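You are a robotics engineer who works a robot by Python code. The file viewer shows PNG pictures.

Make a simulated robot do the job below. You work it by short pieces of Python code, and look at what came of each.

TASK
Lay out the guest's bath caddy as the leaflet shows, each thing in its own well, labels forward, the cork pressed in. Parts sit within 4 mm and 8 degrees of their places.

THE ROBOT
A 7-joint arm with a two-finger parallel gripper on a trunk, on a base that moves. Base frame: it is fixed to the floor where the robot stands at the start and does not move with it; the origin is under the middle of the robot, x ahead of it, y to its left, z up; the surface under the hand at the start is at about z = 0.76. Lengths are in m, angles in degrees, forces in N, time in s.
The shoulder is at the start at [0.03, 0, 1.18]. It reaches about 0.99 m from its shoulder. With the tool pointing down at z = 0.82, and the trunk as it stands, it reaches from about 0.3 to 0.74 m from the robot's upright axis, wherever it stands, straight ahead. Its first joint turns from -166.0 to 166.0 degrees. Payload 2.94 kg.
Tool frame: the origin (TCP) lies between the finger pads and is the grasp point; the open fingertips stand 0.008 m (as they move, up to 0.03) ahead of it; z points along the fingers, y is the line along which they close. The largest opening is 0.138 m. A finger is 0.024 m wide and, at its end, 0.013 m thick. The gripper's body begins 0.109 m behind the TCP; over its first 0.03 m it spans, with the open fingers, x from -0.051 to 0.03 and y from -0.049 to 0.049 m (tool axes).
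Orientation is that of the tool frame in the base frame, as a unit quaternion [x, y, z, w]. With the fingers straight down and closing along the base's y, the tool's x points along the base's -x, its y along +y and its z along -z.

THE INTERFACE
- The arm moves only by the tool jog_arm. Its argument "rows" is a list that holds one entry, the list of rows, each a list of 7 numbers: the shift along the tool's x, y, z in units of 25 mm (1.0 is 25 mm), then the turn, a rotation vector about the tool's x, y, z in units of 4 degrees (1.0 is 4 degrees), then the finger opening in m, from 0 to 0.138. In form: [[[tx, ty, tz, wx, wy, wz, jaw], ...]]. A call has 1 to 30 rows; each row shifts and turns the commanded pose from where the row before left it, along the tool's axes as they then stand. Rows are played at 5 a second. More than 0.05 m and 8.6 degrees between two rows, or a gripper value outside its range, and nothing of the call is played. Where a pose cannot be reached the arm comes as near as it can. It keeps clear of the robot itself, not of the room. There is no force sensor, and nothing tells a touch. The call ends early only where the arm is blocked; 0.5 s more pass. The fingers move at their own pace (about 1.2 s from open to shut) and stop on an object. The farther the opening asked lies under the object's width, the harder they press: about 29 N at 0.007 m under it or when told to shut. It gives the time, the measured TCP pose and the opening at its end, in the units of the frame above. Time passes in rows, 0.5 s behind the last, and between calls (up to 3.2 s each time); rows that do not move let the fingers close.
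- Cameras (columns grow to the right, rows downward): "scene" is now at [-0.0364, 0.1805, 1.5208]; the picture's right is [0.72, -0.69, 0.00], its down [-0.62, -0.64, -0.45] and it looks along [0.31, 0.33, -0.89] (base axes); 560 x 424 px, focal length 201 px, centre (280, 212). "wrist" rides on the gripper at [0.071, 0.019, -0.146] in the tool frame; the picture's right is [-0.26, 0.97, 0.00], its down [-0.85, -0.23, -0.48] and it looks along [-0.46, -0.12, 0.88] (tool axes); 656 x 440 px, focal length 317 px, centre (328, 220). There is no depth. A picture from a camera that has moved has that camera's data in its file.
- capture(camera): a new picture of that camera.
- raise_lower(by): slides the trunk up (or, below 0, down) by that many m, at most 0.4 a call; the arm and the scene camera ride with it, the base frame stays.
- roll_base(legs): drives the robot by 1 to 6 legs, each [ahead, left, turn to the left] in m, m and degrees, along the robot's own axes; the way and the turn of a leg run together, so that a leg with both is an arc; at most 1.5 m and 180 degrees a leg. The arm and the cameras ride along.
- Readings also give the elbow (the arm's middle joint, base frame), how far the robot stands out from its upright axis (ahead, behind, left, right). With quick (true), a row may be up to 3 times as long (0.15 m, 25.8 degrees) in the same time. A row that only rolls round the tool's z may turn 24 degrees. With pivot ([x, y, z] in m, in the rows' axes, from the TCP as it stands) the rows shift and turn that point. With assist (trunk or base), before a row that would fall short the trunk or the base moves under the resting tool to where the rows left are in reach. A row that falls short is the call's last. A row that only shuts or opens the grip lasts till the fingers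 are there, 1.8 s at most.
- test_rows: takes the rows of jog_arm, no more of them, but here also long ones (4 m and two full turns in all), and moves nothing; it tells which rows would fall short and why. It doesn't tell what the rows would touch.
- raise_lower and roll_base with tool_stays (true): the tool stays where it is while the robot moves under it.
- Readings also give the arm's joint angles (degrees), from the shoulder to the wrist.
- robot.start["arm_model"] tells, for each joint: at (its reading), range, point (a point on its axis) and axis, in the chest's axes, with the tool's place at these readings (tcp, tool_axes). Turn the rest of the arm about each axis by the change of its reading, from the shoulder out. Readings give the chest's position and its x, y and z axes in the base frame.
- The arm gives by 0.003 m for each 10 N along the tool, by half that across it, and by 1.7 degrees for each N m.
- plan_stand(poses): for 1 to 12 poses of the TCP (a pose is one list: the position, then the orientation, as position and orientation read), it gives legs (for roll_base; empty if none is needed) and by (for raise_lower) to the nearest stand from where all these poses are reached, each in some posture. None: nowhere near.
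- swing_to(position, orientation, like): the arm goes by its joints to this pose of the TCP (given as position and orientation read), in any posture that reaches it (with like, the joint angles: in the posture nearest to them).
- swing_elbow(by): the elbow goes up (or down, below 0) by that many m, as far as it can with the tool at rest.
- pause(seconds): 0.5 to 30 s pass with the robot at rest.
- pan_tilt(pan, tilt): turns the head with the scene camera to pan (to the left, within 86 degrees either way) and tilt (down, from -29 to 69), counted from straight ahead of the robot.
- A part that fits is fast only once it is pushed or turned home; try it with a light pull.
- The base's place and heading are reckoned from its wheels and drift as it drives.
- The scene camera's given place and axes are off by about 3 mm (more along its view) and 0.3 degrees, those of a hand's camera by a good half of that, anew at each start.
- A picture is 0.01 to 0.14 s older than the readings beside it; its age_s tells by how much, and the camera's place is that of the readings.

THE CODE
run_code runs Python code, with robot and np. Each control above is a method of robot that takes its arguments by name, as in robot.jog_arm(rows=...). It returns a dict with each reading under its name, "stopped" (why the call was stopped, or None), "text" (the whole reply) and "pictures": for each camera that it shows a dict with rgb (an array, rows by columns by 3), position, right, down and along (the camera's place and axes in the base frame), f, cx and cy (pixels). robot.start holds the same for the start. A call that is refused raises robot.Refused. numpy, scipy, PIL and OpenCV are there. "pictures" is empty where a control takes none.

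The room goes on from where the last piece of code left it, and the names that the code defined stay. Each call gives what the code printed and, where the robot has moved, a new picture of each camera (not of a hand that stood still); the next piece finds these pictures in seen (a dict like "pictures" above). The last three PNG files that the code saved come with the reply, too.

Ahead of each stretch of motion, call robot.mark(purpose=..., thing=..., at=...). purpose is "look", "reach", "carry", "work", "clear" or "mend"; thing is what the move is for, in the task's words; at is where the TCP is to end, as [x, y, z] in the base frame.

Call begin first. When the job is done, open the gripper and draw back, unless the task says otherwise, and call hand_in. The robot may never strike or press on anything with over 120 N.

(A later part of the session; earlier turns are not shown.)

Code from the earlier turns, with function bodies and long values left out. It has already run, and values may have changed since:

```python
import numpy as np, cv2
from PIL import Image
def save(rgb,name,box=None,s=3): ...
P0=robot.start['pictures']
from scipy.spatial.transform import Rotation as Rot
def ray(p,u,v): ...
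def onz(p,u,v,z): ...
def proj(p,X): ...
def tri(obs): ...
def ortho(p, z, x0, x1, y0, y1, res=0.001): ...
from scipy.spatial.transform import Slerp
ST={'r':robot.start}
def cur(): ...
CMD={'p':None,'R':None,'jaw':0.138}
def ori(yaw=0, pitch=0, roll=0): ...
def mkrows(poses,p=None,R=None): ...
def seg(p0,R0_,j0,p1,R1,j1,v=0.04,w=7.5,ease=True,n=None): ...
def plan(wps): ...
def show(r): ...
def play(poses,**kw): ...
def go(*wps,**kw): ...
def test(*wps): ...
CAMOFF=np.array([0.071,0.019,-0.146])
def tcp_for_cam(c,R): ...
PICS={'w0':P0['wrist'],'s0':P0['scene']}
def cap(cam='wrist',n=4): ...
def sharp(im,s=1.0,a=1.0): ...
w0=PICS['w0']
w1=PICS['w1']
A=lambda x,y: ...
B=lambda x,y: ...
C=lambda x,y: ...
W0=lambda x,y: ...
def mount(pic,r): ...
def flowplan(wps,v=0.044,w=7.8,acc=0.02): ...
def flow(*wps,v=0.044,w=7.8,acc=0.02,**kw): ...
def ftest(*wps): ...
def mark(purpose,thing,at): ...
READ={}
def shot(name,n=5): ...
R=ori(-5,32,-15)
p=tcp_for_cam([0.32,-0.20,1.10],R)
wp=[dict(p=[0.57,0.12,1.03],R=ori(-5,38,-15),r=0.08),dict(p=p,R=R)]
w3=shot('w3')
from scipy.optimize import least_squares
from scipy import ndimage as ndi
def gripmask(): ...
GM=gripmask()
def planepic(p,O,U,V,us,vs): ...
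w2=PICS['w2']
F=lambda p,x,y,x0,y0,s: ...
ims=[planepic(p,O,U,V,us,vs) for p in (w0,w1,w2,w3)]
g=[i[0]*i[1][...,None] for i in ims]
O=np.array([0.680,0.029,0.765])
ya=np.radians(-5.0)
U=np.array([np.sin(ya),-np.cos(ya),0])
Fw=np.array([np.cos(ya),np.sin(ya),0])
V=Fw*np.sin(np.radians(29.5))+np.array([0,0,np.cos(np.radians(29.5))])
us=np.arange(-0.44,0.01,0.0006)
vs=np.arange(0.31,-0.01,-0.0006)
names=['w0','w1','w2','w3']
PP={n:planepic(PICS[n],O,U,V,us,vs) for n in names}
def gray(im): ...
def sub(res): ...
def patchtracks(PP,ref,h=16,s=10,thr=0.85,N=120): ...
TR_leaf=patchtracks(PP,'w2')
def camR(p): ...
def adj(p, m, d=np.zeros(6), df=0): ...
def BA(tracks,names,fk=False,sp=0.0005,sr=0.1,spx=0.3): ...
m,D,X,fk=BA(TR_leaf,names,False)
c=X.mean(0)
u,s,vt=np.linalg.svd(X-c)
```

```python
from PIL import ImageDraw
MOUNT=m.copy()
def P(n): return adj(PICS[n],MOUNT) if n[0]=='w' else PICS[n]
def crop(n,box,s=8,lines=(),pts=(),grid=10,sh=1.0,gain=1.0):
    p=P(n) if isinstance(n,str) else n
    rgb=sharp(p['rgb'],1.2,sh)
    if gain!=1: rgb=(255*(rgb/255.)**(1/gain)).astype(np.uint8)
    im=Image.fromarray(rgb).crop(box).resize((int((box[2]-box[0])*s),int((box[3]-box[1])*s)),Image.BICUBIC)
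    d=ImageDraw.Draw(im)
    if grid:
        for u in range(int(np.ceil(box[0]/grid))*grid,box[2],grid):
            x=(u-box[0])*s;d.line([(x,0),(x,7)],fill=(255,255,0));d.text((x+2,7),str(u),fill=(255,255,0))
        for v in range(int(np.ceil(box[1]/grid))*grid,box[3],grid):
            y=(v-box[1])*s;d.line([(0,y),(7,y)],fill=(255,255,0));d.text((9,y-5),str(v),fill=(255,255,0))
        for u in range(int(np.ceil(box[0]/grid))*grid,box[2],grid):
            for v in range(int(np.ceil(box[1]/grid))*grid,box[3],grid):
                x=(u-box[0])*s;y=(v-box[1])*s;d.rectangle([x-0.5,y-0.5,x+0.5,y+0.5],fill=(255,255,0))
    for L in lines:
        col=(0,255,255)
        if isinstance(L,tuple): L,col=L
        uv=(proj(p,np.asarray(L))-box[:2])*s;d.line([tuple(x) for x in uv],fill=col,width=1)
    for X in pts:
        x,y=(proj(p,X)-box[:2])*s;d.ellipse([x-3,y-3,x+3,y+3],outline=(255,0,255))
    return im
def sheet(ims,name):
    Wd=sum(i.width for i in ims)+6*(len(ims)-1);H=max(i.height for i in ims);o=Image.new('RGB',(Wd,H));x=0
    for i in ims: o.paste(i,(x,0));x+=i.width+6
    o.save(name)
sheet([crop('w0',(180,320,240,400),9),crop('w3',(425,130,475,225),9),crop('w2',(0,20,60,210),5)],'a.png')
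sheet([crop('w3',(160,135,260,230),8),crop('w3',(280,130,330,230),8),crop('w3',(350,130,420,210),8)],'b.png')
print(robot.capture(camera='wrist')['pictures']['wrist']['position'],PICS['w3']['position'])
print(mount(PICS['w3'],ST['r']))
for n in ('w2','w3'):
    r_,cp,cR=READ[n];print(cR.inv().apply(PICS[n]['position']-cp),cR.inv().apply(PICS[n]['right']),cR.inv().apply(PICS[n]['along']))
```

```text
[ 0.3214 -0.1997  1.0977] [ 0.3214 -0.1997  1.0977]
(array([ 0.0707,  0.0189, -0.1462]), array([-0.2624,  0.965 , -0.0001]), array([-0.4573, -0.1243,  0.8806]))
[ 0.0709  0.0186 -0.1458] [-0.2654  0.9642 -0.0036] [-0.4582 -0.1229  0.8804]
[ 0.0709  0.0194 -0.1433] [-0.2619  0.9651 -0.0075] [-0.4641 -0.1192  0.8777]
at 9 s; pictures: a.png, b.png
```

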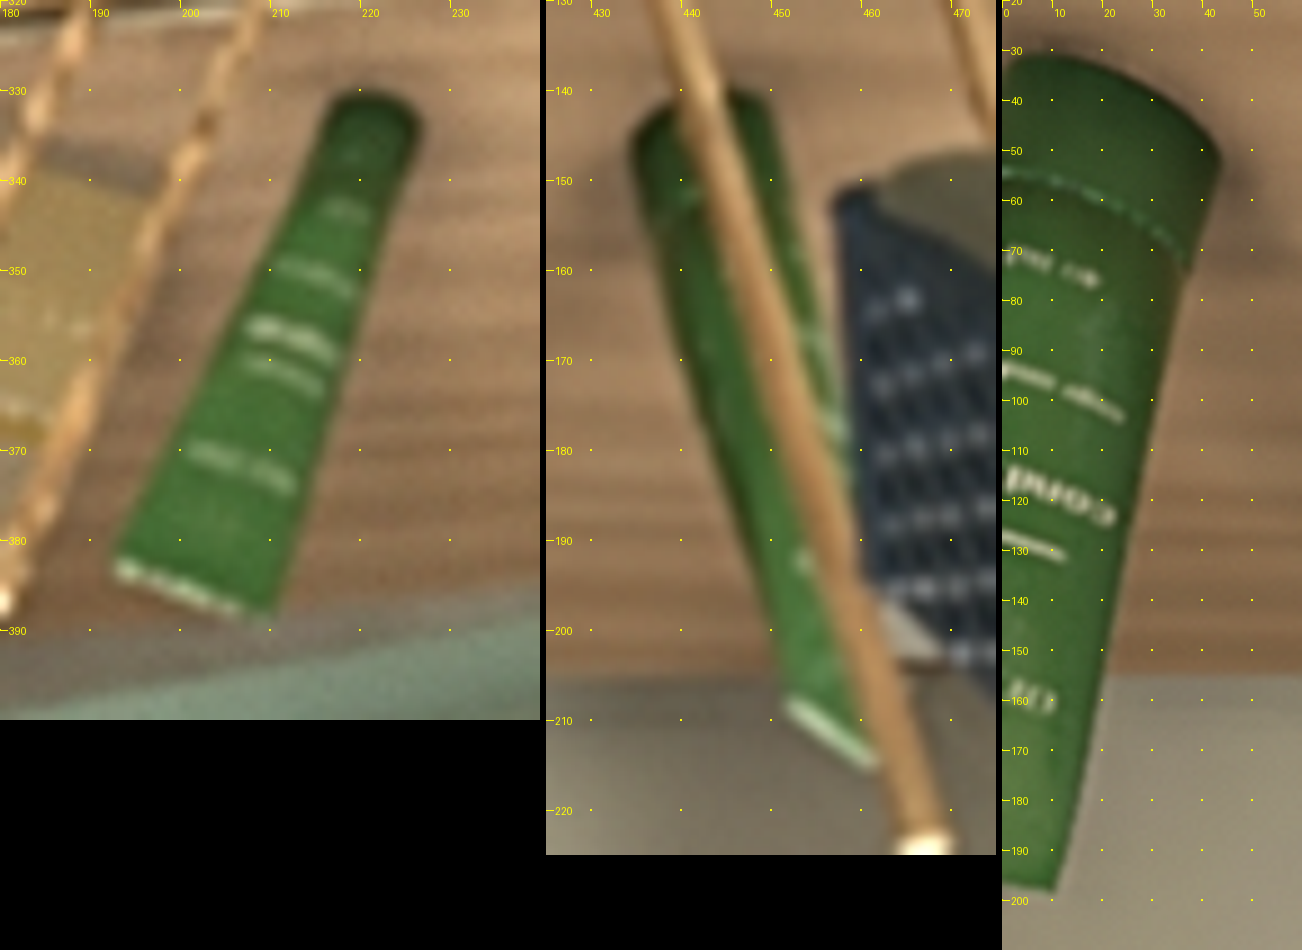

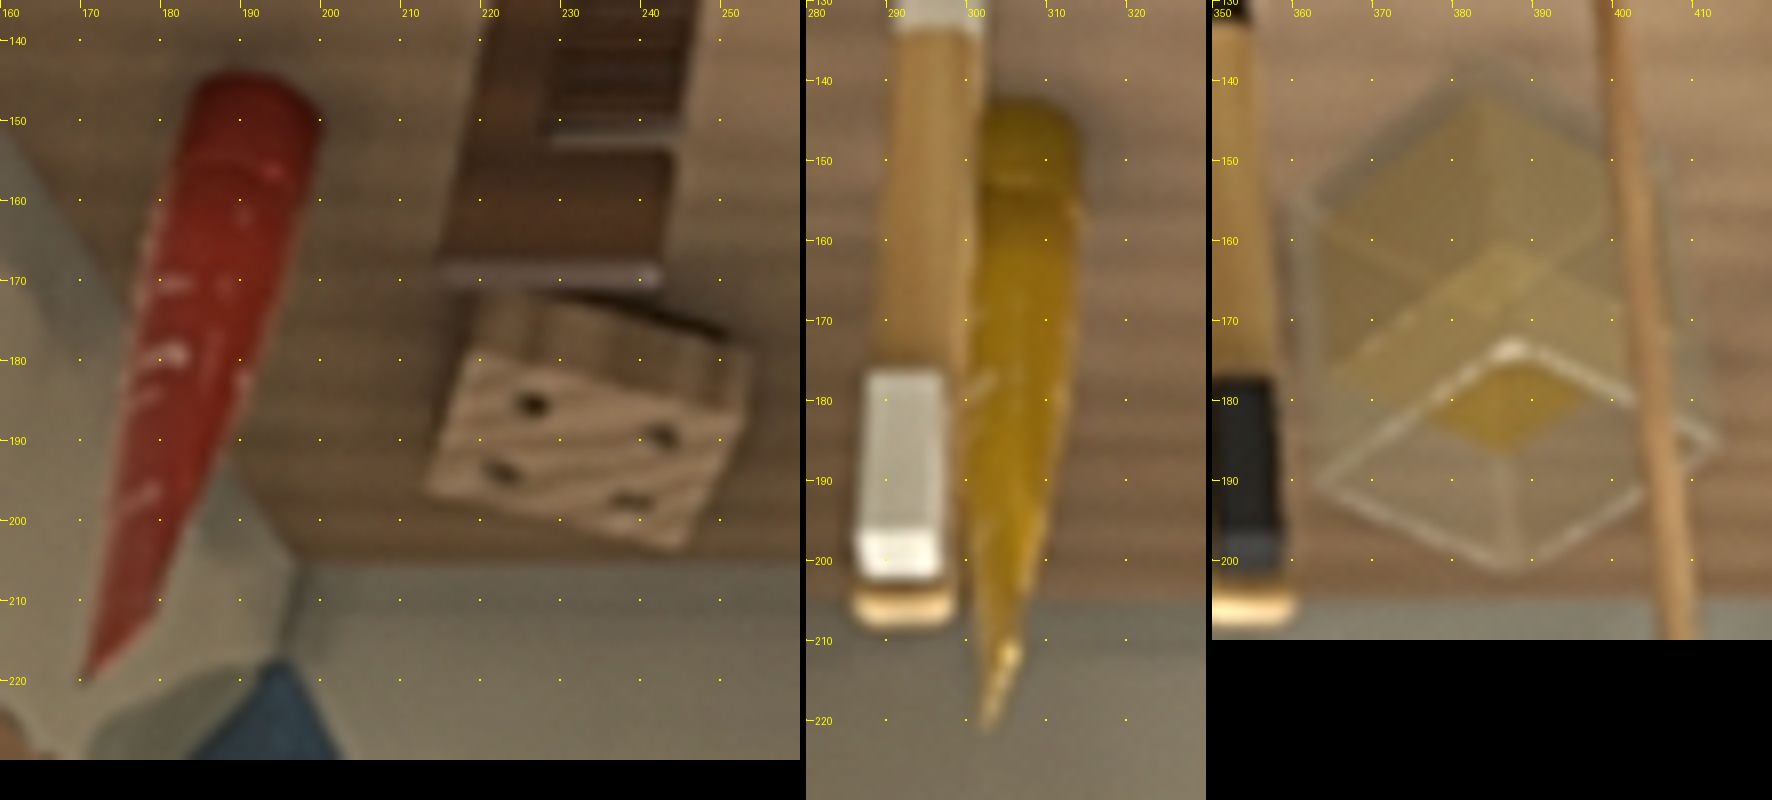

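```python
a=tri([(P('w0'),193.2,383.0),(P('w3'),452.0,208.3)]);print(a)
b=tri([(P('w0'),210,388.7),(P('w3'),462,215.3),(P('w2'),10.3,198.3)]);print(b)
a,b=a[0],b[0];print((a+b)/2,np.linalg.norm(a-b),np.degrees(np.arctan2(*(b-a)[1::-1])))
zt=(a[2]+b[2])/2
for n,(u1,v1,u2,v2) in dict(yellow=(305.6,211.3,302.6,220.8),red=(179,212,170.7,220)).items():
    a=onz(P('w3'),u1,v1,zt);b=onz(P('w3'),u2,v2,zt);print(n,(a+b)/2,np.linalg.norm(a-b),np.degrees(np.arctan2(*(b-a)[1::-1])))
sheet([crop('w0',(195,115,500,265),5,grid=20)],'a.png')
sheet([crop('w3',(490,0,656,140),6,grid=20),crop('w0',(120,130,260,330),5,grid=20)],'b.png')
```

```text
(array([ 0.6895, -0.0655,  0.8816]), [array([ 0.1, -0.5]), array([-0.1,  0.6])])
(array([ 0.7147, -0.0452,  0.8796]), [array([ 0.1, -0.4]), array([0. , 1.1]), array([-0.4, -1.3])])
[ 0.7021 -0.0554  0.8806] 0.032471762944930024 38.782844894953435
yellow [ 0.6902 -0.2614  0.8806] 0.02619686074887558 -17.50486105548394
red [ 0.6722 -0.4342  0.8806] 0.029027323634110806 -48.31287748923698
at 9 s; pictures: a.png, b.png
```

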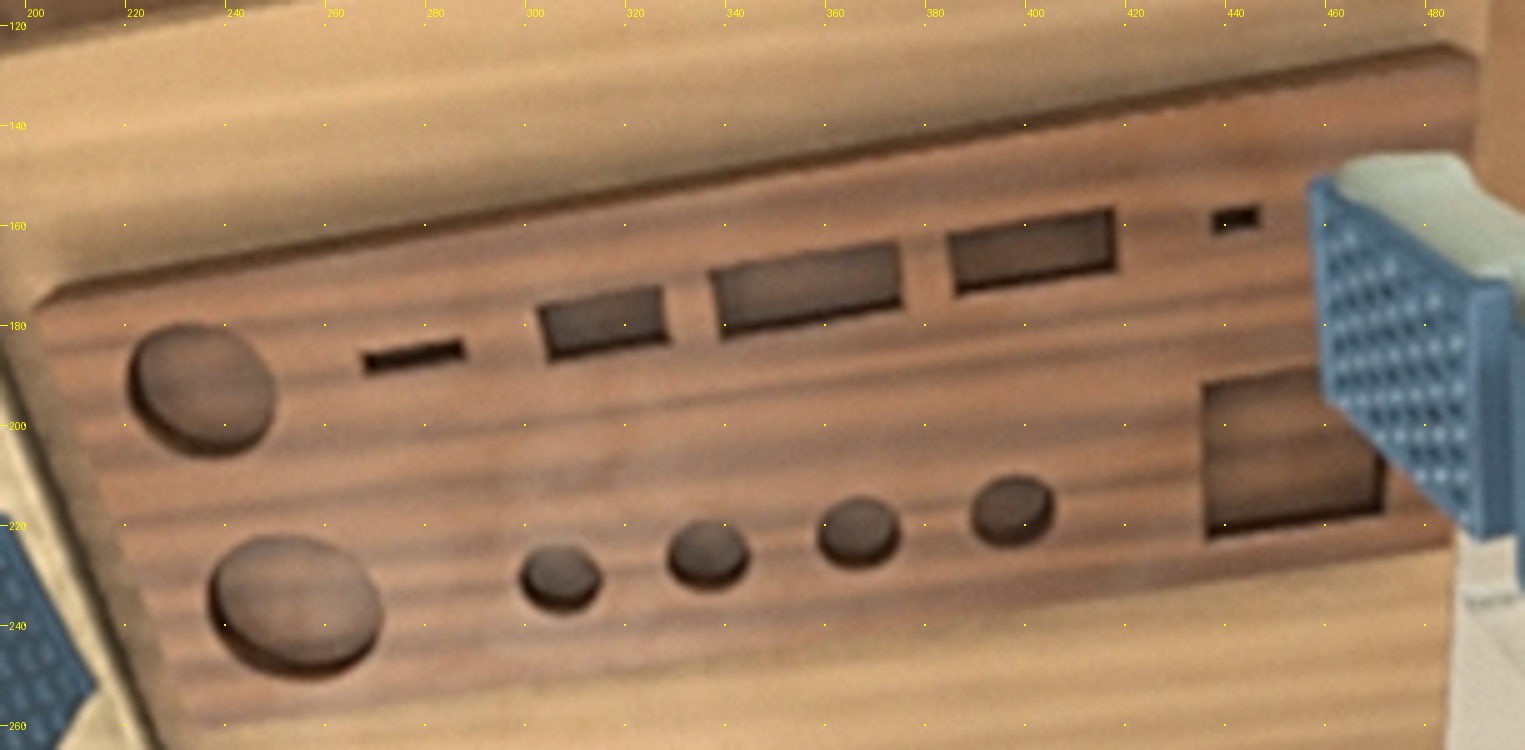

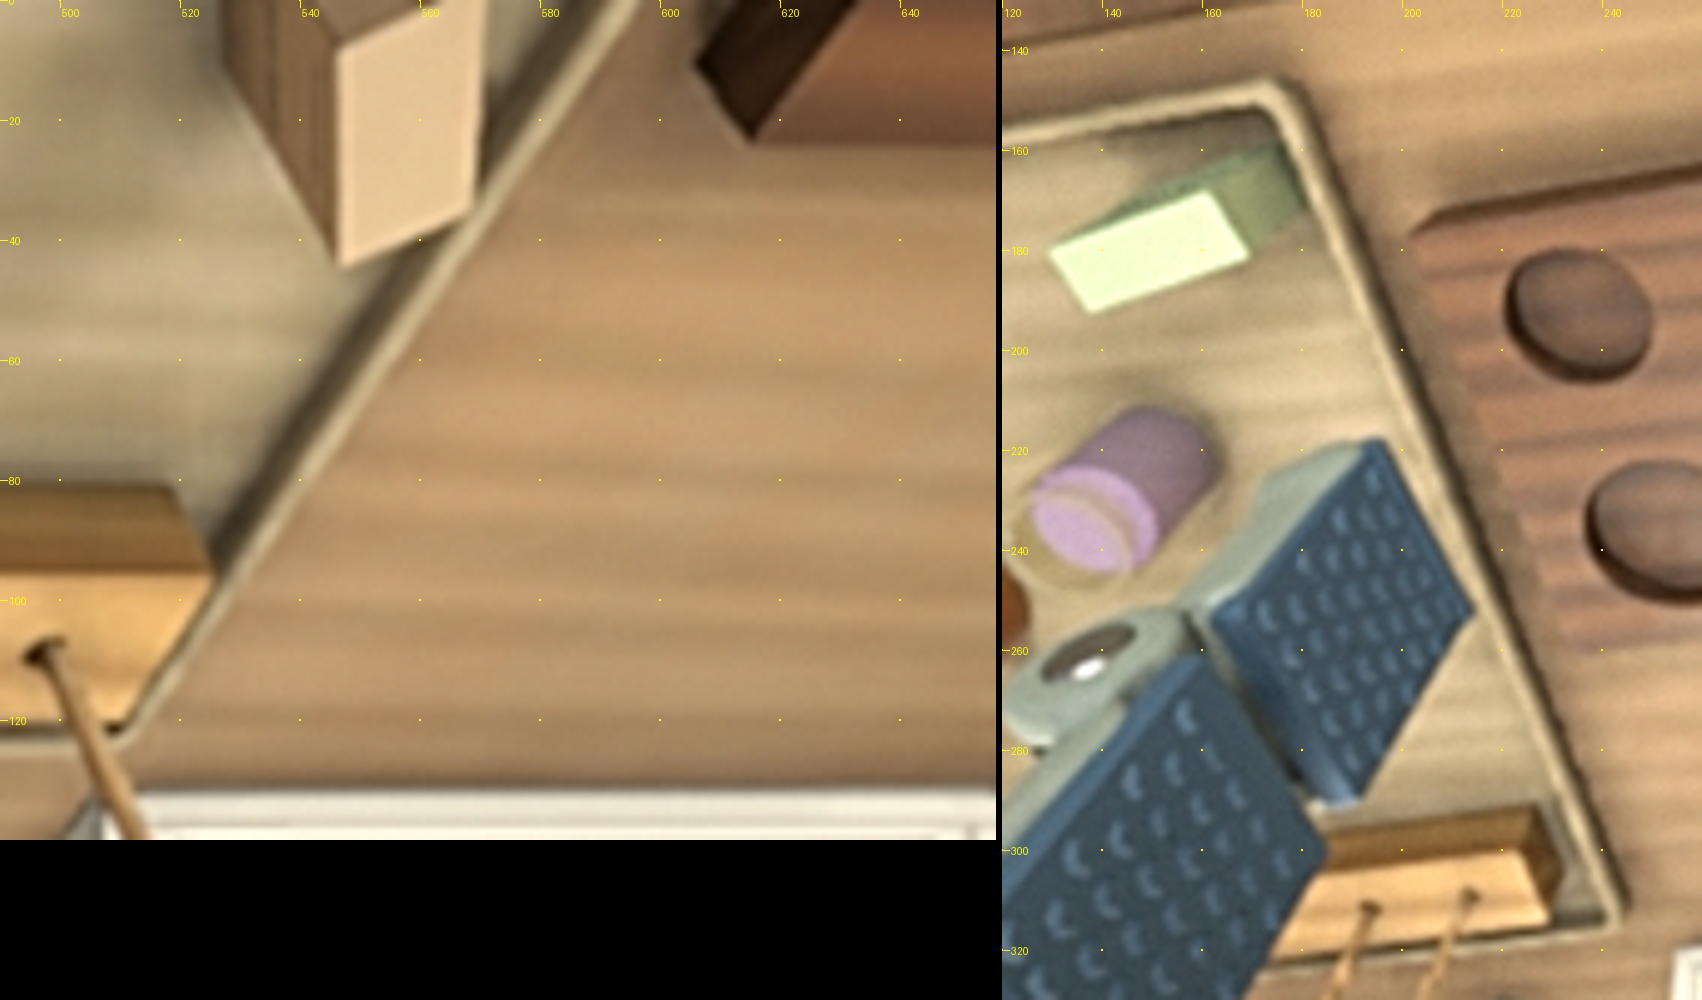

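```python
print('caddy BR top',tri([(P('w0'),233,260.6),(P('w3'),615,23.8)]))
print('rack FL top',tri([(P('w0'),223.6,300),(P('w3'),525.5,95.6)]))
print('rack FL bot',tri([(P('w0'),227.3,291),(P('w3'),518.5,81)]))
print('hole1',tri([(P('w0'),213.6,309.4),(P('w3'),497.3,108.6)]))
print('reed2 top',tri([(P('w0'),156.5,393),(P('w3'),656-473/2.5,440-80-340/2.5)]))
top=tri([(P('w0'),233,260.6),(P('w3'),615,23.8)])[0]
for z in (0.755,0.76,0.765): print(z,onz(P('w3'),606,10.5,z))
for z in (0.755,0.76,0.765): print(z,onz(P('w0'),207.5,172,z),onz(P('w0'),202,176.7,0.783))
for n,(u,v) in dict(b=(307.2,230.6),r=(336.6,226),g=(366.8,221.4),y=(397.4,217),big=(254,236),jar=(235.2,193)).items(): print(n,onz(P('w0'),u,v,top[2]))
for n,(u,v) in dict(r1=(656-340/2.5,0),r3=(656-473/2.5,440-80-340/2.5),r4=(656-614/2.5,440-80-326/2.5)).items(): print(n,onz(P('w3'),u,v,0.955))
print('sill',onz(P('w3'),656-1037/2.5,440-80-100/2.5,1.0),tri([F(P('w3'),1037,97,0,80,2.5),A(1213,72)]))
print('table back corner',onz(P('w3'),197,205,0.76))
print('counter edge',tri([F(P('w3'),1310,250,0,80,2.5),A(1312,168)]))
```

```text
caddy BR top (array([0.5147, 0.0605, 0.7897]), [array([0. , 0.1]), array([ 0.1, -0.2])])
rack FL top (array([0.5897, 0.0101, 0.7941]), [array([-0. , -0.4]), array([-0.1,  0.6])])
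rack FL bot (array([0.5895, 0.0096, 0.7688]), [array([-0. , -0.4]), array([-0.2,  0.8])])
hole1 (array([ 0.6046, -0.0166,  0.7961]), [array([-0. , -0.5]), array([-0.1,  0.8])])
reed2 top (array([ 0.6304, -0.0757,  0.9365]), [array([ 0.1, -0.5]), array([-0.1,  0.6])])
0.755 [0.5218 0.0713 0.755 ]
0.76 [0.5189 0.0674 0.76  ]
0.765 [0.5159 0.0634 0.765 ]
0.755 [0.3616 0.0718 0.755 ] [0.3598 0.074  0.783 ]
0.76 [0.3605 0.0742 0.76  ] [0.3598 0.074  0.783 ]
0.765 [0.3593 0.0767 0.765 ] [0.3598 0.074  0.783 ]
b [0.4903 0.2041 0.7897]
r [0.4945 0.2532 0.7897]
g [0.499  0.3028 0.7897]
y [0.5039 0.352  0.7897]
big [0.4771 0.1149 0.7897]
jar [0.3964 0.1156 0.7897]
r1 [ 0.3973 -0.1254  0.955 ]
r3 [ 0.5937 -0.0902  0.955 ]
r4 [ 0.5997 -0.1417  0.955 ]
sill [ 0.7631 -0.3575  1.    ] (array([ 0.833 , -0.3777,  0.9844]), [array([ 2.9, -1.4]), array([ 1.1, -0.4])])
table back corner [ 0.8302 -0.4995  0.76  ]
counter edge (array([ 0.7638, -0.4948,  0.9185]), [array([29.3,  8.7]), array([8.1, 4.1])])
at 9 s; pictures: none, as the robot has not moved
```

```python
AM=robot.start['arm_model']
AT=np.array(AM['at']);PT=np.array(AM['point']);AX=np.array(AM['axis']);AX/=np.linalg.norm(AX,axis=1)[:,None];RG=np.array(AM['range'])
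TA=Rot.from_matrix(np.array(AM['tool_axes']).T)
def FK(J,chest=None):
    chest=np.array(ST['r']['chest position']) if chest is None else chest
    R=Rot.identity();t=np.zeros(3);pts=[]
    for i in range(7):
        pts.append(R.apply(PT[i])+t+chest)
        Ri=Rot.from_rotvec(AX[i]*np.radians(J[i]-AT[i]))
        t=R.apply(PT[i]-Ri.apply(PT[i]))+t;R=R*Ri
    return R.apply(AM['tcp'])+t+chest,R*TA,np.array(pts)
def IK(p,R,J0,wt=1e-4,chest=None):
    J0=np.array(J0,float)
    def f(J):
        q,Q,_=FK(J,chest);return np.r_[(q-p)*10,(Q*R.inv()).as_rotvec()*3,(J-J0)*wt]
    s=least_squares(f,np.clip(J0,RG[:,0]+.1,RG[:,1]-.1),bounds=(RG[:,0],RG[:,1]));return s.x,np.linalg.norm(s.fun[:6])/10
Jn=np.array(ST['r']['joint angles']);print(FK(Jn)[0],ST['r']['position'])
pg=np.array([0.702,-0.0554,0.93]);Rg=ori(38.8)
for tgt in (pg,[0.66,-0.08,1.04],[0.60,-0.10,1.06]):
    J1,e=IK(np.array(tgt),Rg,[5,50,0,60,0,70,50]);print('target',tgt,np.round(J1,1),e)
    for s in np.linspace(0,1,9):
        q,Q,pts=FK(Jn+(J1-Jn)*s);print('  ',np.round(q,3),'z',np.round(Q.apply([0,0,1]),2),'cam',np.round(q+Q.apply(CAMOFF),3),'elb',np.round(pts[3],2))
# rows instead
J=Jn.copy()
for p,R,j in flowplan([dict(p=[0.68,-0.07,1.03],R=Rg),dict(p=pg)])[::2]:
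    J,e=IK(p,R,J);print(np.round(p,3),np.round(J,0),round(e,4))
```

```text
[ 0.4618 -0.2102  1.0131] [0.461, -0.2108, 1.0133]
target [ 0.702  -0.0554  0.93  ] [ 11.2  64.6  15.9  49.  -15.4  68.  -37.2] 2.789833521127351e-06
   [ 0.462 -0.21   1.013] z [ 0.53 -0.04 -0.85] cam [ 0.322 -0.199  1.097] elb [0.26 0.09 1.44]
   [ 0.539 -0.251  1.002] z [ 0.56 -0.21 -0.8 ] cam [ 0.397 -0.233  1.081] elb [0.29 0.08 1.42]
   [ 0.611 -0.27   0.992] z [ 0.57 -0.35 -0.74] cam [ 0.467 -0.244  1.065] elb [0.31 0.06 1.4 ]
   [ 0.667 -0.27   0.977] z [ 0.56 -0.45 -0.7 ] cam [ 0.525 -0.235  1.05 ] elb [0.32 0.05 1.39]
   [ 0.703 -0.255  0.957] z [ 0.5  -0.51 -0.7 ] cam [ 0.567 -0.211  1.036] elb [0.34 0.03 1.37]
   [ 0.72  -0.226  0.933] z [ 0.4  -0.52 -0.75] cam [ 0.595 -0.177  1.027] elb [0.35 0.01 1.35]
   [ 0.721 -0.18   0.913] z [ 0.27 -0.45 -0.85] cam [ 0.614 -0.139  1.029] elb [ 0.36 -0.01  1.33]
   [ 0.714 -0.121  0.908] z [ 0.13 -0.27 -0.95] cam [ 0.626 -0.106  1.045] elb [ 0.36 -0.03  1.32]
   [ 0.702 -0.055  0.93 ] z [ 0. -0. -1.] cam [ 0.635 -0.085  1.076] elb [ 0.37 -0.06  1.3 ]
target [0.66, -0.08, 1.04] [ 16.5  49.6  18.5  60.1 -14.7  72.3 -38.6] 2.232184686962088e-06
   [ 0.462 -0.21   1.013] z [ 0.53 -0.04 -0.85] cam [ 0.322 -0.199  1.097] elb [0.26 0.09 1.44]
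   [ 0.53  -0.254  1.006] z [ 0.56 -0.21 -0.8 ] cam [ 0.388 -0.234  1.083] elb [0.28 0.07 1.43]
   [ 0.591 -0.28   1.002] z [ 0.57 -0.36 -0.74] cam [ 0.448 -0.248  1.074] elb [0.29 0.05 1.42]
   [ 0.637 -0.289  0.999] z [ 0.54 -0.46 -0.7 ] cam [ 0.497 -0.245  1.071] elb [0.3  0.03 1.41]
   [ 0.666 -0.281  0.994] z [ 0.47 -0.53 -0.71] cam [ 0.533 -0.227  1.072] elb [0.31 0.01 1.41]
   [ 0.679 -0.255  0.987] z [ 0.36 -0.53 -0.77] cam [ 0.559 -0.198  1.081] elb [ 0.32 -0.01  1.4 ]
   [ 0.68  -0.21   0.985] z [ 0.23 -0.45 -0.86] cam [ 0.576 -0.164  1.102] elb [ 0.32 -0.03  1.4 ]
   [ 0.673 -0.149  0.999] z [ 0.11 -0.26 -0.96] cam [ 0.587 -0.131  1.137] elb [ 0.32 -0.05  1.39]
   [ 0.66 -0.08  1.04] z [ 0. -0. -1.] cam [ 0.593 -0.11   1.186] elb [ 0.32 -0.07  1.39]
target [0.6, -0.1, 1.06] [ 23.1  38.8  20.9  76.9 -14.   66.8 -39.8] 2.6309116072184192e-06
   [ 0.462 -0.21   1.013] z [ 0.53 -0.04 -0.85] cam [ 0.322 -0.199  1.097] elb [0.26 0.09 1.44]
   [ 0.515 -0.253  1.002] z [ 0.55 -0.2  -0.81] cam [ 0.373 -0.231  1.08 ] elb [0.28 0.06 1.44]
   [ 0.56  -0.281  0.995] z [ 0.55 -0.33 -0.76] cam [ 0.418 -0.248  1.07 ] elb [0.28 0.04 1.43]
   [ 0.592 -0.295  0.991] z [ 0.51 -0.44 -0.74] cam [ 0.455 -0.251  1.067] elb [0.29 0.02 1.43]
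   [ 0.611 -0.293  0.988] z [ 0.43 -0.5  -0.75] cam [ 0.482 -0.239  1.073] elb [ 0.29 -0.    1.43]
   [ 0.618 -0.272  0.987] z [ 0.32 -0.49 -0.81] cam [ 0.502 -0.216  1.087] elb [ 0.29 -0.03  1.43]
   [ 0.618 -0.23   0.992] z [ 0.2  -0.4  -0.89] cam [ 0.517 -0.186  1.113] elb [ 0.28 -0.05  1.43]
   [ 0.612 -0.17   1.014] z [ 0.09 -0.23 -0.97] cam [ 0.527 -0.155  1.153] elb [ 0.27 -0.07  1.44]
   [ 0.6  -0.1   1.06] z [-0. -0. -1.] cam [ 0.533 -0.13   1.206] elb [ 0.27 -0.09  1.44]
[ 0.47  -0.205  1.016] [-29.  43. -77. 129. -88. -54.  64.] 0.0
[ 0.532 -0.165  1.02 ] [ -33.   51.  -77.  114. -101.  -59.   81.] 0.0
[ 0.604 -0.119  1.025] [ -31.   60.  -75.   91. -111.  -71.   96.] 0.0
[ 0.674 -0.074  1.024] [ -20.   69.  -73.   57. -116.  -87.  109.] 0.0
[ 0.696 -0.059  0.958] [ -18.   76.  -70.   51. -114.  -84.  112.] 0.0
[ 0.702 -0.055  0.93 ] [ -18.   79.  -69.   49. -113.  -82.  114.] 0.0
at 9 s; pictures: none, as the robot has not moved
```

```python
for tgt in ([0.57,-0.05,1.10],[0.60,-0.04,1.12],[0.62,-0.05,1.10]):
    J1,e=IK(np.array(tgt),Rg,[5,50,0,60,0,70,50]);print('target',tgt,np.round(J1,1),e)
    for s in np.linspace(0,1,9):
        q,Q,pts=FK(Jn+(J1-Jn)*s);print('  ',np.round(q,3),np.round(q+Q.apply([0,0.08,0.01]),3),np.round(q+Q.apply([0,-0.08,0.01]),3))
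```

```text
target [0.57, -0.05, 1.1] [ 19.7  30.6  20.7  83.4 -11.2  68.  -36.2] 2.7773092151728504e-06
   [ 0.462 -0.21   1.013] [ 0.456 -0.132  0.994] [ 0.478 -0.289  1.015]
   [ 0.514 -0.248  1.004] [ 0.505 -0.176  0.969] [ 0.533 -0.324  1.024]
   [ 0.556 -0.273  1.002] [ 0.548 -0.208  0.955] [ 0.576 -0.344  1.034]
   [ 0.586 -0.282  1.003] [ 0.577 -0.223  0.949] [ 0.605 -0.35   1.042]
   [ 0.602 -0.274  1.005] [ 0.591 -0.217  0.95 ] [ 0.623 -0.341  1.046]
   [ 0.607 -0.246  1.01 ] [ 0.59  -0.187  0.958] [ 0.631 -0.314  1.047]
   [ 0.603 -0.196  1.023] [ 0.578 -0.133  0.979] [ 0.633 -0.267  1.048]
   [ 0.591 -0.128  1.05 ] [ 0.555 -0.062  1.021] [ 0.63  -0.198  1.06 ]
   [ 0.57 -0.05  1.1 ] [0.52  0.012 1.09 ] [ 0.62  -0.112  1.09 ]
target [0.6, -0.04, 1.12] [ 16.7  34.5  20.2  73.5 -11.8  73.9 -35.3] 2.3366953262535087e-06
   [ 0.462 -0.21   1.013] [ 0.456 -0.132  0.994] [ 0.478 -0.289  1.015]
   [ 0.522 -0.25   1.008] [ 0.514 -0.179  0.971] [ 0.543 -0.326  1.029]
   [ 0.574 -0.275  1.01 ] [ 0.565 -0.212  0.96 ] [ 0.595 -0.345  1.045]
   [ 0.611 -0.283  1.015] [ 0.602 -0.226  0.958] [ 0.631 -0.348  1.057]
   [ 0.633 -0.273  1.02 ] [ 0.621 -0.219  0.961] [ 0.653 -0.337  1.064]
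   [ 0.64  -0.242  1.026] [ 0.624 -0.186  0.97 ] [ 0.663 -0.308  1.065]
   [ 0.637 -0.19   1.038] [ 0.612 -0.128  0.992] [ 0.666 -0.259  1.067]
   [ 0.624 -0.119  1.067] [ 0.588 -0.054  1.037] [ 0.662 -0.189  1.078]
   [ 0.6  -0.04  1.12] [0.55  0.022 1.11 ] [ 0.65  -0.102  1.11 ]
target [0.62, -0.05, 1.1] [ 16.6  39.   20.   69.4 -12.9  73.7 -35.9] 2.2243943036112906e-06
   [ 0.462 -0.21   1.013] [ 0.456 -0.132  0.994] [ 0.478 -0.289  1.015]
   [ 0.525 -0.251  1.007] [ 0.515 -0.181  0.97 ] [ 0.546 -0.326  1.029]
   [ 0.579 -0.276  1.008] [ 0.569 -0.214  0.957] [ 0.602 -0.345  1.043]
   [ 0.62  -0.284  1.011] [ 0.609 -0.229  0.953] [ 0.641 -0.348  1.054]
   [ 0.644 -0.274  1.013] [ 0.63  -0.222  0.953] [ 0.666 -0.337  1.058]
   [ 0.653 -0.245  1.015] [ 0.635 -0.19   0.959] [ 0.678 -0.31   1.056]
   [ 0.651 -0.194  1.024] [ 0.625 -0.135  0.977] [ 0.682 -0.263  1.054]
   [ 0.64  -0.126  1.049] [ 0.603 -0.062  1.018] [ 0.68  -0.196  1.061]
   [ 0.62 -0.05  1.1 ] [0.57  0.012 1.09 ] [ 0.67  -0.112  1.09 ]
at 9 s; pictures: none, as the robot has not moved
```

```python
def swing(p,R,like):
    r=robot.swing_to(position=[float(x) for x in p],orientation=[float(x) for x in R.as_quat()],like=[float(x) for x in like])
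    ST['r']=r;CMD['p'],CMD['R']=np.array(p,float),R;show(r);q,Q=cur()
    print('err mm',np.round((q-CMD['p'])*1000,1),'deg',np.round((Q*R.inv()).as_rotvec(degrees=True),2));return r
mark('reach','green tube',[0.702,-0.0554,0.878])
r=flow(dict(p=[0.49,-0.15,1.08],R=ori(5,22,-8),j=0.045))
Jn=np.array(r['joint angles']);tgt=np.array([0.685,-0.058,1.05])
J1,e=IK(tgt,Rg,[5,50,0,60,0,70,-30]);print(np.round(J1,1),e)
low=[]
for s in np.linspace(0,1,9):
    q,Q,pts=FK(Jn+(J1-Jn)*s);a=q+Q.apply([0,0.035,0.03]);print('  ',np.round(q,3),np.round(a,3));low.append(a[2])
print(min(low))
```

```text
t 10.9 p [0.4904, -0.1481, 1.078] q [-0.11, 0.976, -0.005, 0.19] open 0.0451 J [-41.7, 41.4, -86.5, 118.5, -110.5, -61.4, 90.8] stopped None chest [0.0004, 0.0009, 1.1783] base [-0.0003, 0.0011, -0.0]
err mm [ 0.4  1.9 -2. ] deg [ 0.01  0.1  -0.13]
[  6.2  53.1   2.4  49.8  -2.   77.1 -43.1] 1.1334674882109633e-06
   [ 0.491 -0.148  1.079] [ 0.495 -0.113  1.049]
   [ 0.607 -0.183  1.096] [ 0.613 -0.156  1.058]
   [ 0.697 -0.206  1.12 ] [ 0.708 -0.189  1.079]
   [ 0.752 -0.226  1.138] [ 0.768 -0.218  1.095]
   [ 0.773 -0.241  1.136] [ 0.789 -0.24   1.092]
   [ 0.767 -0.242  1.109] [ 0.778 -0.241  1.064]
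   [ 0.744 -0.212  1.069] [ 0.745 -0.206  1.023]
   [ 0.715 -0.147  1.04 ] [ 0.705 -0.129  0.998]
   [ 0.685 -0.058  1.05 ] [ 0.663 -0.031  1.02 ]
0.9982298517198831
at 11 s; pictures: scene, wrist
```

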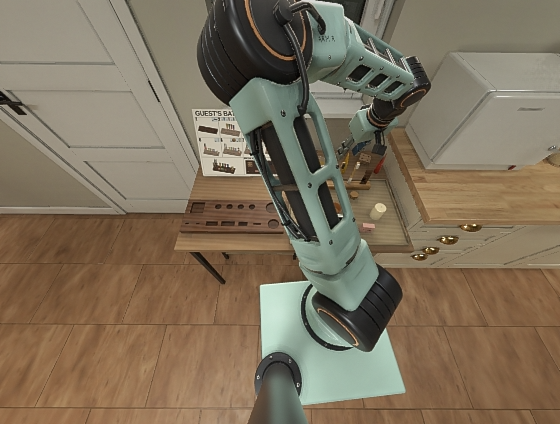

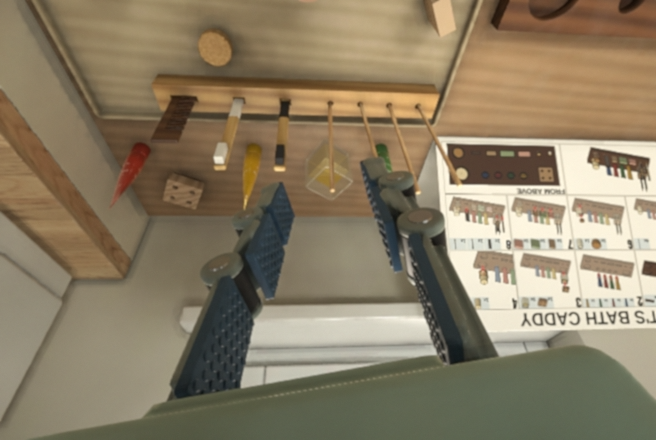

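```python
w4=shot('w4')
tgt=np.array([0.60,-0.06,1.07])
J1,e=IK(tgt,Rg,[5,40,0,75,0,70,-40]);print(np.round(J1,1),e)
tips=[]
for s in np.linspace(0,1,13):
    q,Q,pts=FK(Jn+(J1-Jn)*s);tips.append(q+Q.apply([0,0.035,0.03]))
tips=np.array(tips);print(tips.min(0),tips.max(0))
if tips[:,2].min()>0.99 and tips[:,0].max()<0.76:
    r=swing(tgt,Rg,J1)
    w5=shot('w5')
```

```text
[  6.5  35.8   0.7  77.7  -0.4  66.5 -44.6] 3.3454729009608065e-07
[ 0.4951 -0.2596  1.015 ] [ 0.7113 -0.0327  1.0787]
t 15.8 p [0.5993, -0.0596, 1.0701] q [-0.332, 0.943, 0.0, 0.003] open 0.0451 J [6.9, 35.7, 1.4, 77.9, -0.6, 66.1, -44.3] stopped None chest [0.0004, 0.001, 1.1786] base [-0.0003, 0.0011, -0.0]
err mm [-0.7  0.4  0.1] deg [ 0.11 -0.32 -0.01]
at 16 s; pictures: scene, wrist
```

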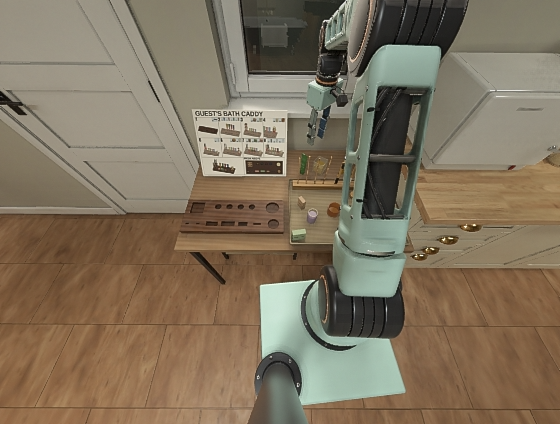

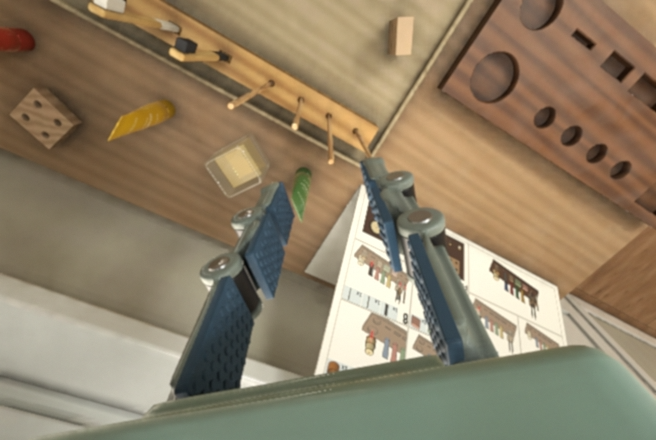

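```python
sheet([crop('w5',(350,145,420,285),7),crop('w5',(235,170,320,310),7)],'a.png')
sheet([crop('w1',(445,135,520,235),8),crop('w1',(150,205,225,305),8)],'b.png')
sheet([crop('w5',(430,0,656,235),5,grid=20)],'c.png')
```

```text
at 16 s; pictures: a.png, b.png, c.png
```

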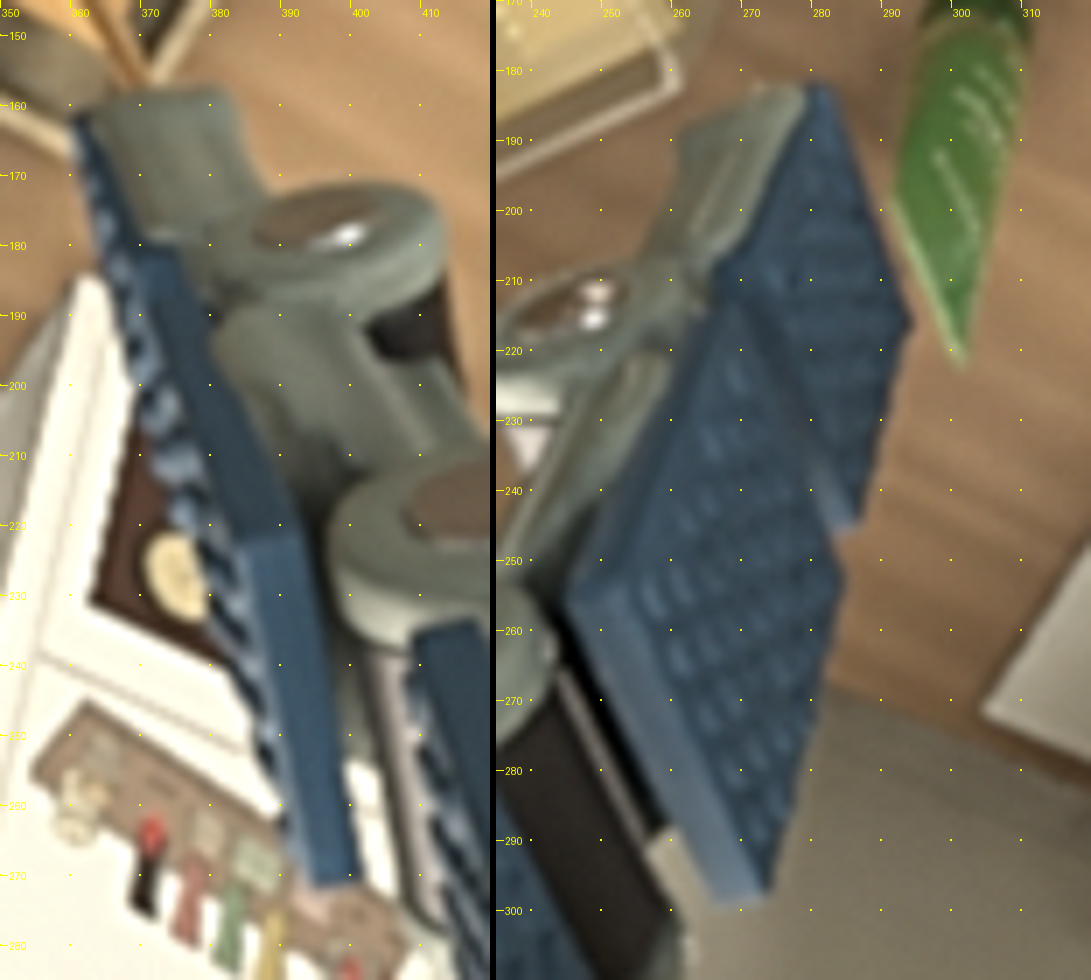

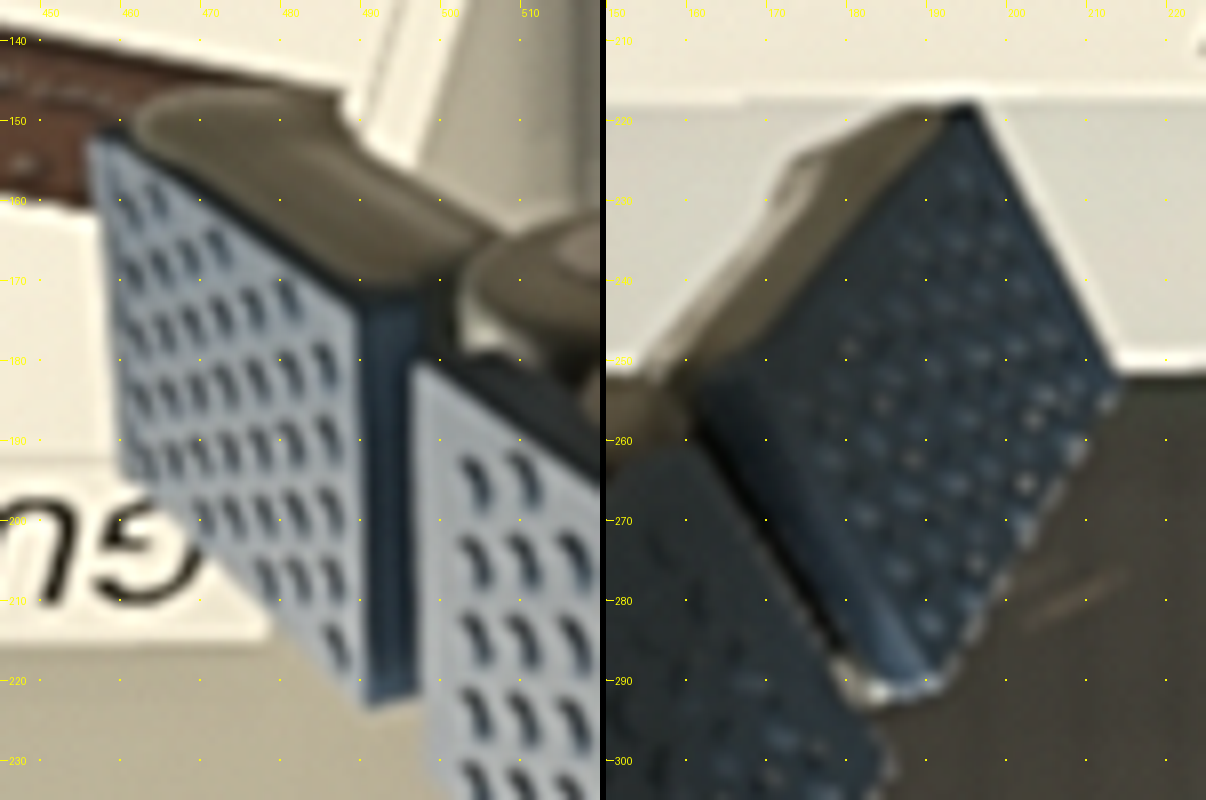

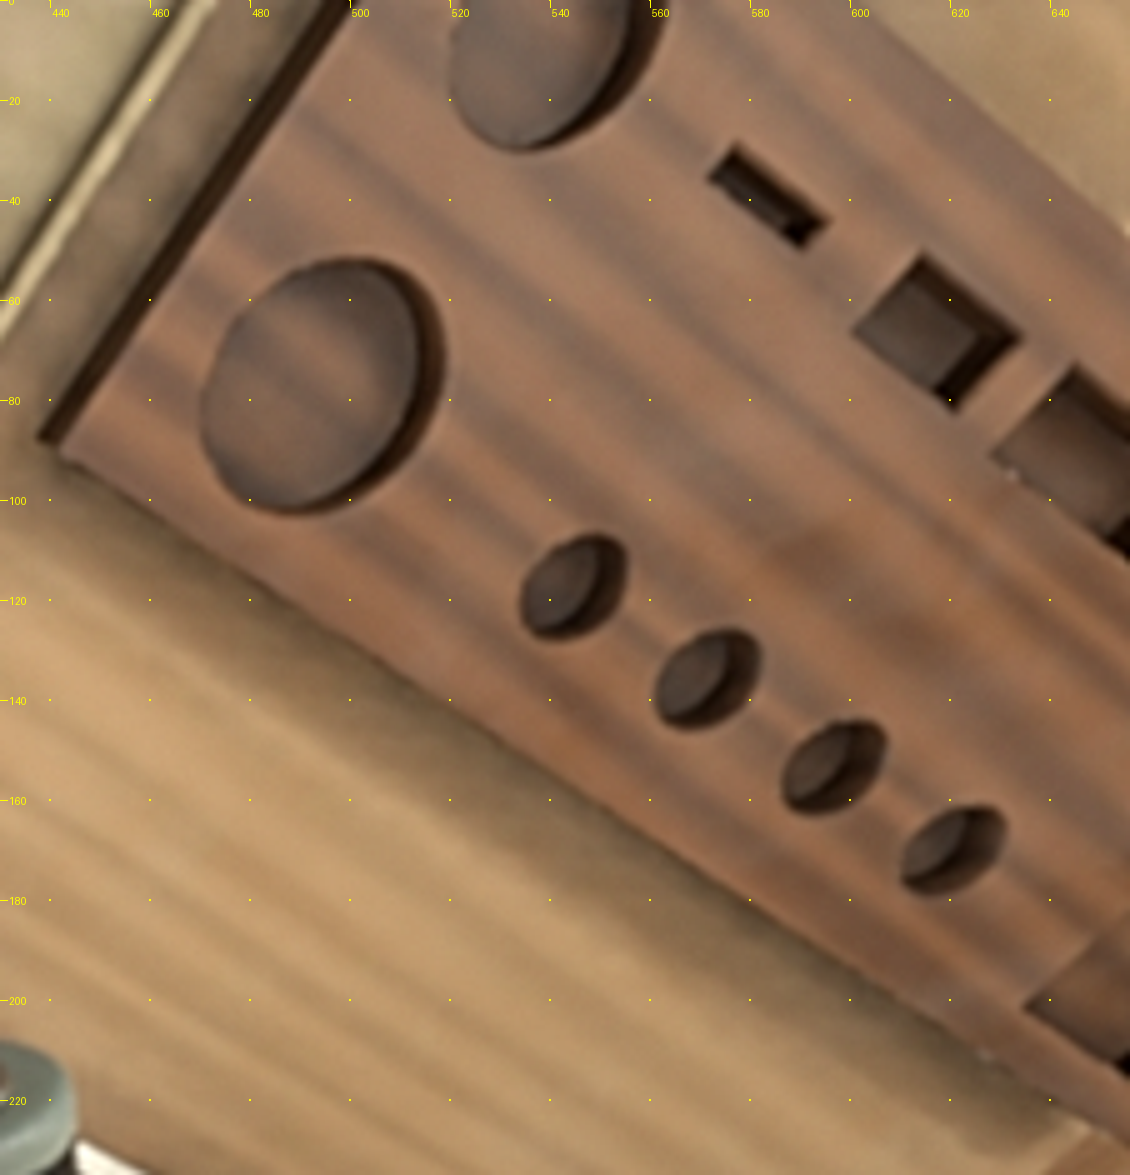

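```python
MREC=[]
def addm(pic,r):
    p=np.array(r['position']);R=Rot.from_quat(r['orientation'])
    MREC.append((R.inv().apply(pic['position']-p),R.inv()*Rot.from_matrix(camR(pic))))
addm(P0['wrist'],robot.start)
for n in ('w2','w3','w4','w5'): addm(PICS[n],READ[n][0])
def nominal():
    return np.mean([m[0] for m in MREC],0),Rot.concatenate([m[1] for m in MREC]).mean()
NP,NR=nominal();print(NP,NR.as_matrix().T,np.std([m[0] for m in MREC],0))
def toolcam():
    M=NR.as_matrix();return adj(dict(position=NP,right=M[:,0],down=M[:,1],along=M[:,2],f=317.3,cx=328.,cy=220.),MOUNT)
def tcp_of(n):
    p=PICS[n];R=Rot.from_matrix(camR(p))*NR.inv();return p['position']-R.apply(NP),R
def onaxis(p,u,v,ax,val):
    o,d=ray(p,u,v);return o+d*(val-o[ax])/d[ax]
tc=toolcam()
print('open +y',[onaxis(tc,u,v,1,0.069) for u,v in [(456,152.5),(460,194.5),(489.5,174),(490.5,224)]])
print('open -y',[onaxis(tc,u,v,1,-0.069) for u,v in [(196.5,218),(214.5,252.5),(192,291)]])
print('45 -y',[onaxis(tc,u,v,1,-0.0225) for u,v in [(283,182),(294.5,216),(287,244.5),(274.5,298)]])
print('45 +y x=12',onaxis(tc,360,162.3,0,0.012),onaxis(tc,283,182,0,0.012))
```

```text
[ 0.0703  0.0178 -0.1466] [[-0.2612  0.9653 -0.0003]
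 [-0.8495 -0.2301 -0.4747]
 [-0.4583 -0.1237  0.8802]] [0.0005 0.0008 0.0008]
open +y [array([0.0088, 0.069 , 0.0121]), array([-0.0148,  0.069 ,  0.0111]), array([ 0.0112,  0.069 , -0.0258]), array([-0.0128,  0.069 , -0.0253])]
open -y [array([ 0.013 , -0.069 ,  0.0016]), array([-0.0094, -0.069 ,  0.0014]), array([-0.0088, -0.069 , -0.0314])]
45 -y [array([ 0.0147, -0.0225,  0.0178]), array([-0.0062, -0.0225,  0.0161]), array([-0.0042, -0.0225, -0.0172]), array([-0.003 , -0.0225, -0.0558])]
45 +y x=12 [0.012  0.021  0.0255] [ 0.012  -0.0245  0.0259]
at 16 s; pictures: none, as the robot has not moved
```

```python
from scipy.spatial import ConvexHull
NP=np.array([0.0707,0.0188,-0.146])
JAW={'w0':.138,'w1':.138,'w2':.138,'w3':.138,'w4':.045,'w5':.045}
def ztip(j): return 0.0285-(0.1-np.sqrt(0.01-(j/2-0.005)**2))*0.96
def fmask(j,pad=3):
    tc=toolcam();m=np.zeros((440,656),np.uint8);zt=ztip(j);h=j/2
    for s in (1,-1):
        parts=[[(x,s*y,z) for x in(-.013,.013) for y in (h,h+.014) for z in (zt,zt-.04)],
               [(x,s*y,z) for x in(-.019,.019) for y in (h+.003,h+.022) for z in (zt-.028,zt-.05)],
               [(x,s*y,z) for x in(-.013,.013) for y in (h,h+.02) for z in (zt-.04,zt-.08)],
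               [(x,s*y,zt-.07) for x in(-.02,.02) for y in (h+.002,h+.028)]+[(x,s*y,-.109) for x in(-.02,.02) for y in (0.015,0.05)]]
        for pt in parts:
            uv=proj(tc,np.array(pt));cv2.fillConvexPoly(m,cv2.convexHull(uv.astype(np.float32)).astype(np.int32),1)
    cv2.fillPoly(m,[np.array([(0,436),(150,405),(160,398),(435,352),(590,343),(656,400),(656,440),(0,440)])],1)
    return cv2.dilate(m,np.ones((2*pad+1,2*pad+1)))>0
def circle(c,r,n=36,a0=0,a1=360,R=None):
    a=np.radians(np.linspace(a0,a1,n,endpoint=(a1-a0)<360));e=np.stack([np.cos(a),np.sin(a),0*a],1);t=np.stack([-np.sin(a),np.cos(a),0*a],1)
    if R is not None: e=R.apply(e);t=R.apply(t)
    return np.asarray(c)+r*e,t
def line(a,b,n=8,m=0.12):
    a=np.asarray(a,float);b=np.asarray(b,float);s=np.linspace(m,1-m,n)[:,None];t=(b-a)/np.linalg.norm(b-a)
    return a+(b-a)*s,np.tile(t,(n,1))
def cat(L): return np.vstack([l[0] for l in L]),np.vstack([l[1] for l in L])
def rect(c,yaw,a,b,n=6,m=0.18):
    # a along u (right), b along v (back)
    y=np.radians(yaw);u=np.array([np.sin(y),-np.cos(y),0]);v=np.array([np.cos(y),np.sin(y),0]);c=np.asarray(c)
    q=[c+sx*u*a/2+sy*v*b/2 for sx,sy in((-1,-1),(1,-1),(1,1),(-1,1))]
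    return cat([line(q[i],q[(i+1)%4],n,m) for i in range(4)])
def findedges(p,X,T,rng=3,mask=None,pol=0,thr=2.0,key=None):
    uv=proj(p,X);t=proj(p,X+T*1e-4)-uv;t/=np.linalg.norm(t,axis=1)[:,None]+1e-12;nr=np.stack([t[:,1],-t[:,0]],1)
    ks=np.arange(-rng-1,rng+1.01,0.25)
    im=p['rgb'].astype(np.float32) if key is None else key(p['rgb'].astype(np.float32))[...,None]
    prof=0
    for o in (-0.7,0,0.7):
        q=uv[:,None]+nr[:,None]*ks[None,:,None]+t[:,None]*o-0.5
        pr=cv2.remap(im,q[...,0].astype(np.float32),q[...,1].astype(np.float32),cv2.INTER_CUBIC)
        prof=prof+(pr if pr.ndim==3 else pr[...,None])/3
    g=ndi.gaussian_filter1d(prof,2,axis=1,order=1)*4
    G=np.linalg.norm(g,axis=2)/np.sqrt(g.shape[2]) if pol==0 else pol*g.mean(2)
    Gw=G*np.exp(-0.5*(ks/(rng*1.0))**2);Gw[:,:4]=-1;Gw[:,-4:]=-1
    lm=(G>=np.roll(G,1,1))&(G>=np.roll(G,-1,1));Gw[~lm]=-1
    i=Gw.argmax(1);ar=np.arange(len(i));ii=np.clip(i,1,len(ks)-2)
    a,b,c=G[ar,ii-1],G[ar,ii],G[ar,ii+1];off=ks[ii]+0.25*0.5*(a-c)/(a-2*b+c-1e-9)
    H,Wd=p['rgb'].shape[:2]
    ok=(Gw[ar,i]>0)&(b>thr)&(uv[:,0]>3)&(uv[:,0]<Wd-3)&(uv[:,1]>3)&(uv[:,1]<H-3)&(((X-p['position'])@p['along'])>0.02)
    if mask is not None:
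        ok&=~mask[np.clip(uv[:,1].astype(int),0,H-1),np.clip(uv[:,0].astype(int),0,Wd-1)]
    return uv+nr*off[:,None],nr,ok,b
def drawpts(p,X,box,s=6,ok=None,found=None,gain=1.0):
    im=crop(p,box,s,grid=20,gain=gain);d=ImageDraw.Draw(im);uv=(proj(p,X)-box[:2])*s
    for k,(x,y) in enumerate(uv):
        d.ellipse([x-1,y-1,x+1,y+1],fill=(0,255,255) if ok is None or ok[k] else (255,0,255))
    return im
# caddy model
WN=['yellow','green','red','blue','glass','jar','diff','pink','gsoap','tan','comb','black','white']
def cadframe(x):
    y=np.radians(x[3]*100);return np.array(x[:3]),np.array([np.sin(y),-np.cos(y),0]),np.array([np.cos(y),np.sin(y),0])
zc=0.789;p0=P('w0');ya=-5.2
o=onz(p0,366.8,221.4,zc);u_=np.array([np.sin(np.radians(ya)),-np.cos(np.radians(ya)),0]);v_=np.array([np.cos(np.radians(ya)),np.sin(np.radians(ya)),0])
loc=lambda uu,vv:((onz(p0,uu,vv,zc)-o)@u_,(onz(p0,uu,vv,zc)-o)@v_)
for n,cs in dict(comb=[(267,185.7),(288.5,186.7)],tan=[(302.3,176.2),(329,183.5)],gsoap=[(336.8,169.2),(375.7,176.5)],pink=[(384.3,161.6),(418.5,169)],black=[(437.2,157.3),(447.2,160.3)],diff=[(435,191.7),(472.5,217.5)],outline=[(202,176.7),(233,260.6),(490.5,126.5)]).items(): print(n,np.round([loc(*c) for c in cs],4).tolist())
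for n,c in dict(b=(307.2,230.6),r=(336.6,226),y=(397.4,217),big=(254,236),jar=(235.2,193)).items(): print(n,np.round(loc(*c),4))
print(o)
im=PICS['w5']['rgb'].copy();im[fmask(0.045)]//=2;im2=PICS['w3']['rgb'].copy();im2[fmask(0.138)]//=2
Image.fromarray(np.hstack([im,im2])).save('a.png')
```

```text
comb [[0.1437, -0.0885], [0.1114, -0.0812]]
tan [[0.0868, -0.0942], [0.049, -0.0756]]
gsoap [[0.0334, -0.0961], [-0.0226, -0.0744]]
pink [[-0.0376, -0.0954], [-0.0867, -0.0752]]
black [[-0.1144, -0.0885], [-0.1287, -0.0813]]
diff [[-0.11, -0.0338], [-0.1683, 0.0221]]
outline [[0.2376, -0.12], [0.2403, 0.0375], [-0.1882, -0.1202]]
b [0.0993 0.0003]
r [0.0498 0.    ]
y [-0.0496  0.0004]
big [ 0.1894 -0.0047]
jar [ 0.196  -0.0853]
[0.4993 0.3028 0.789 ]
at 16 s; pictures: a.png
```

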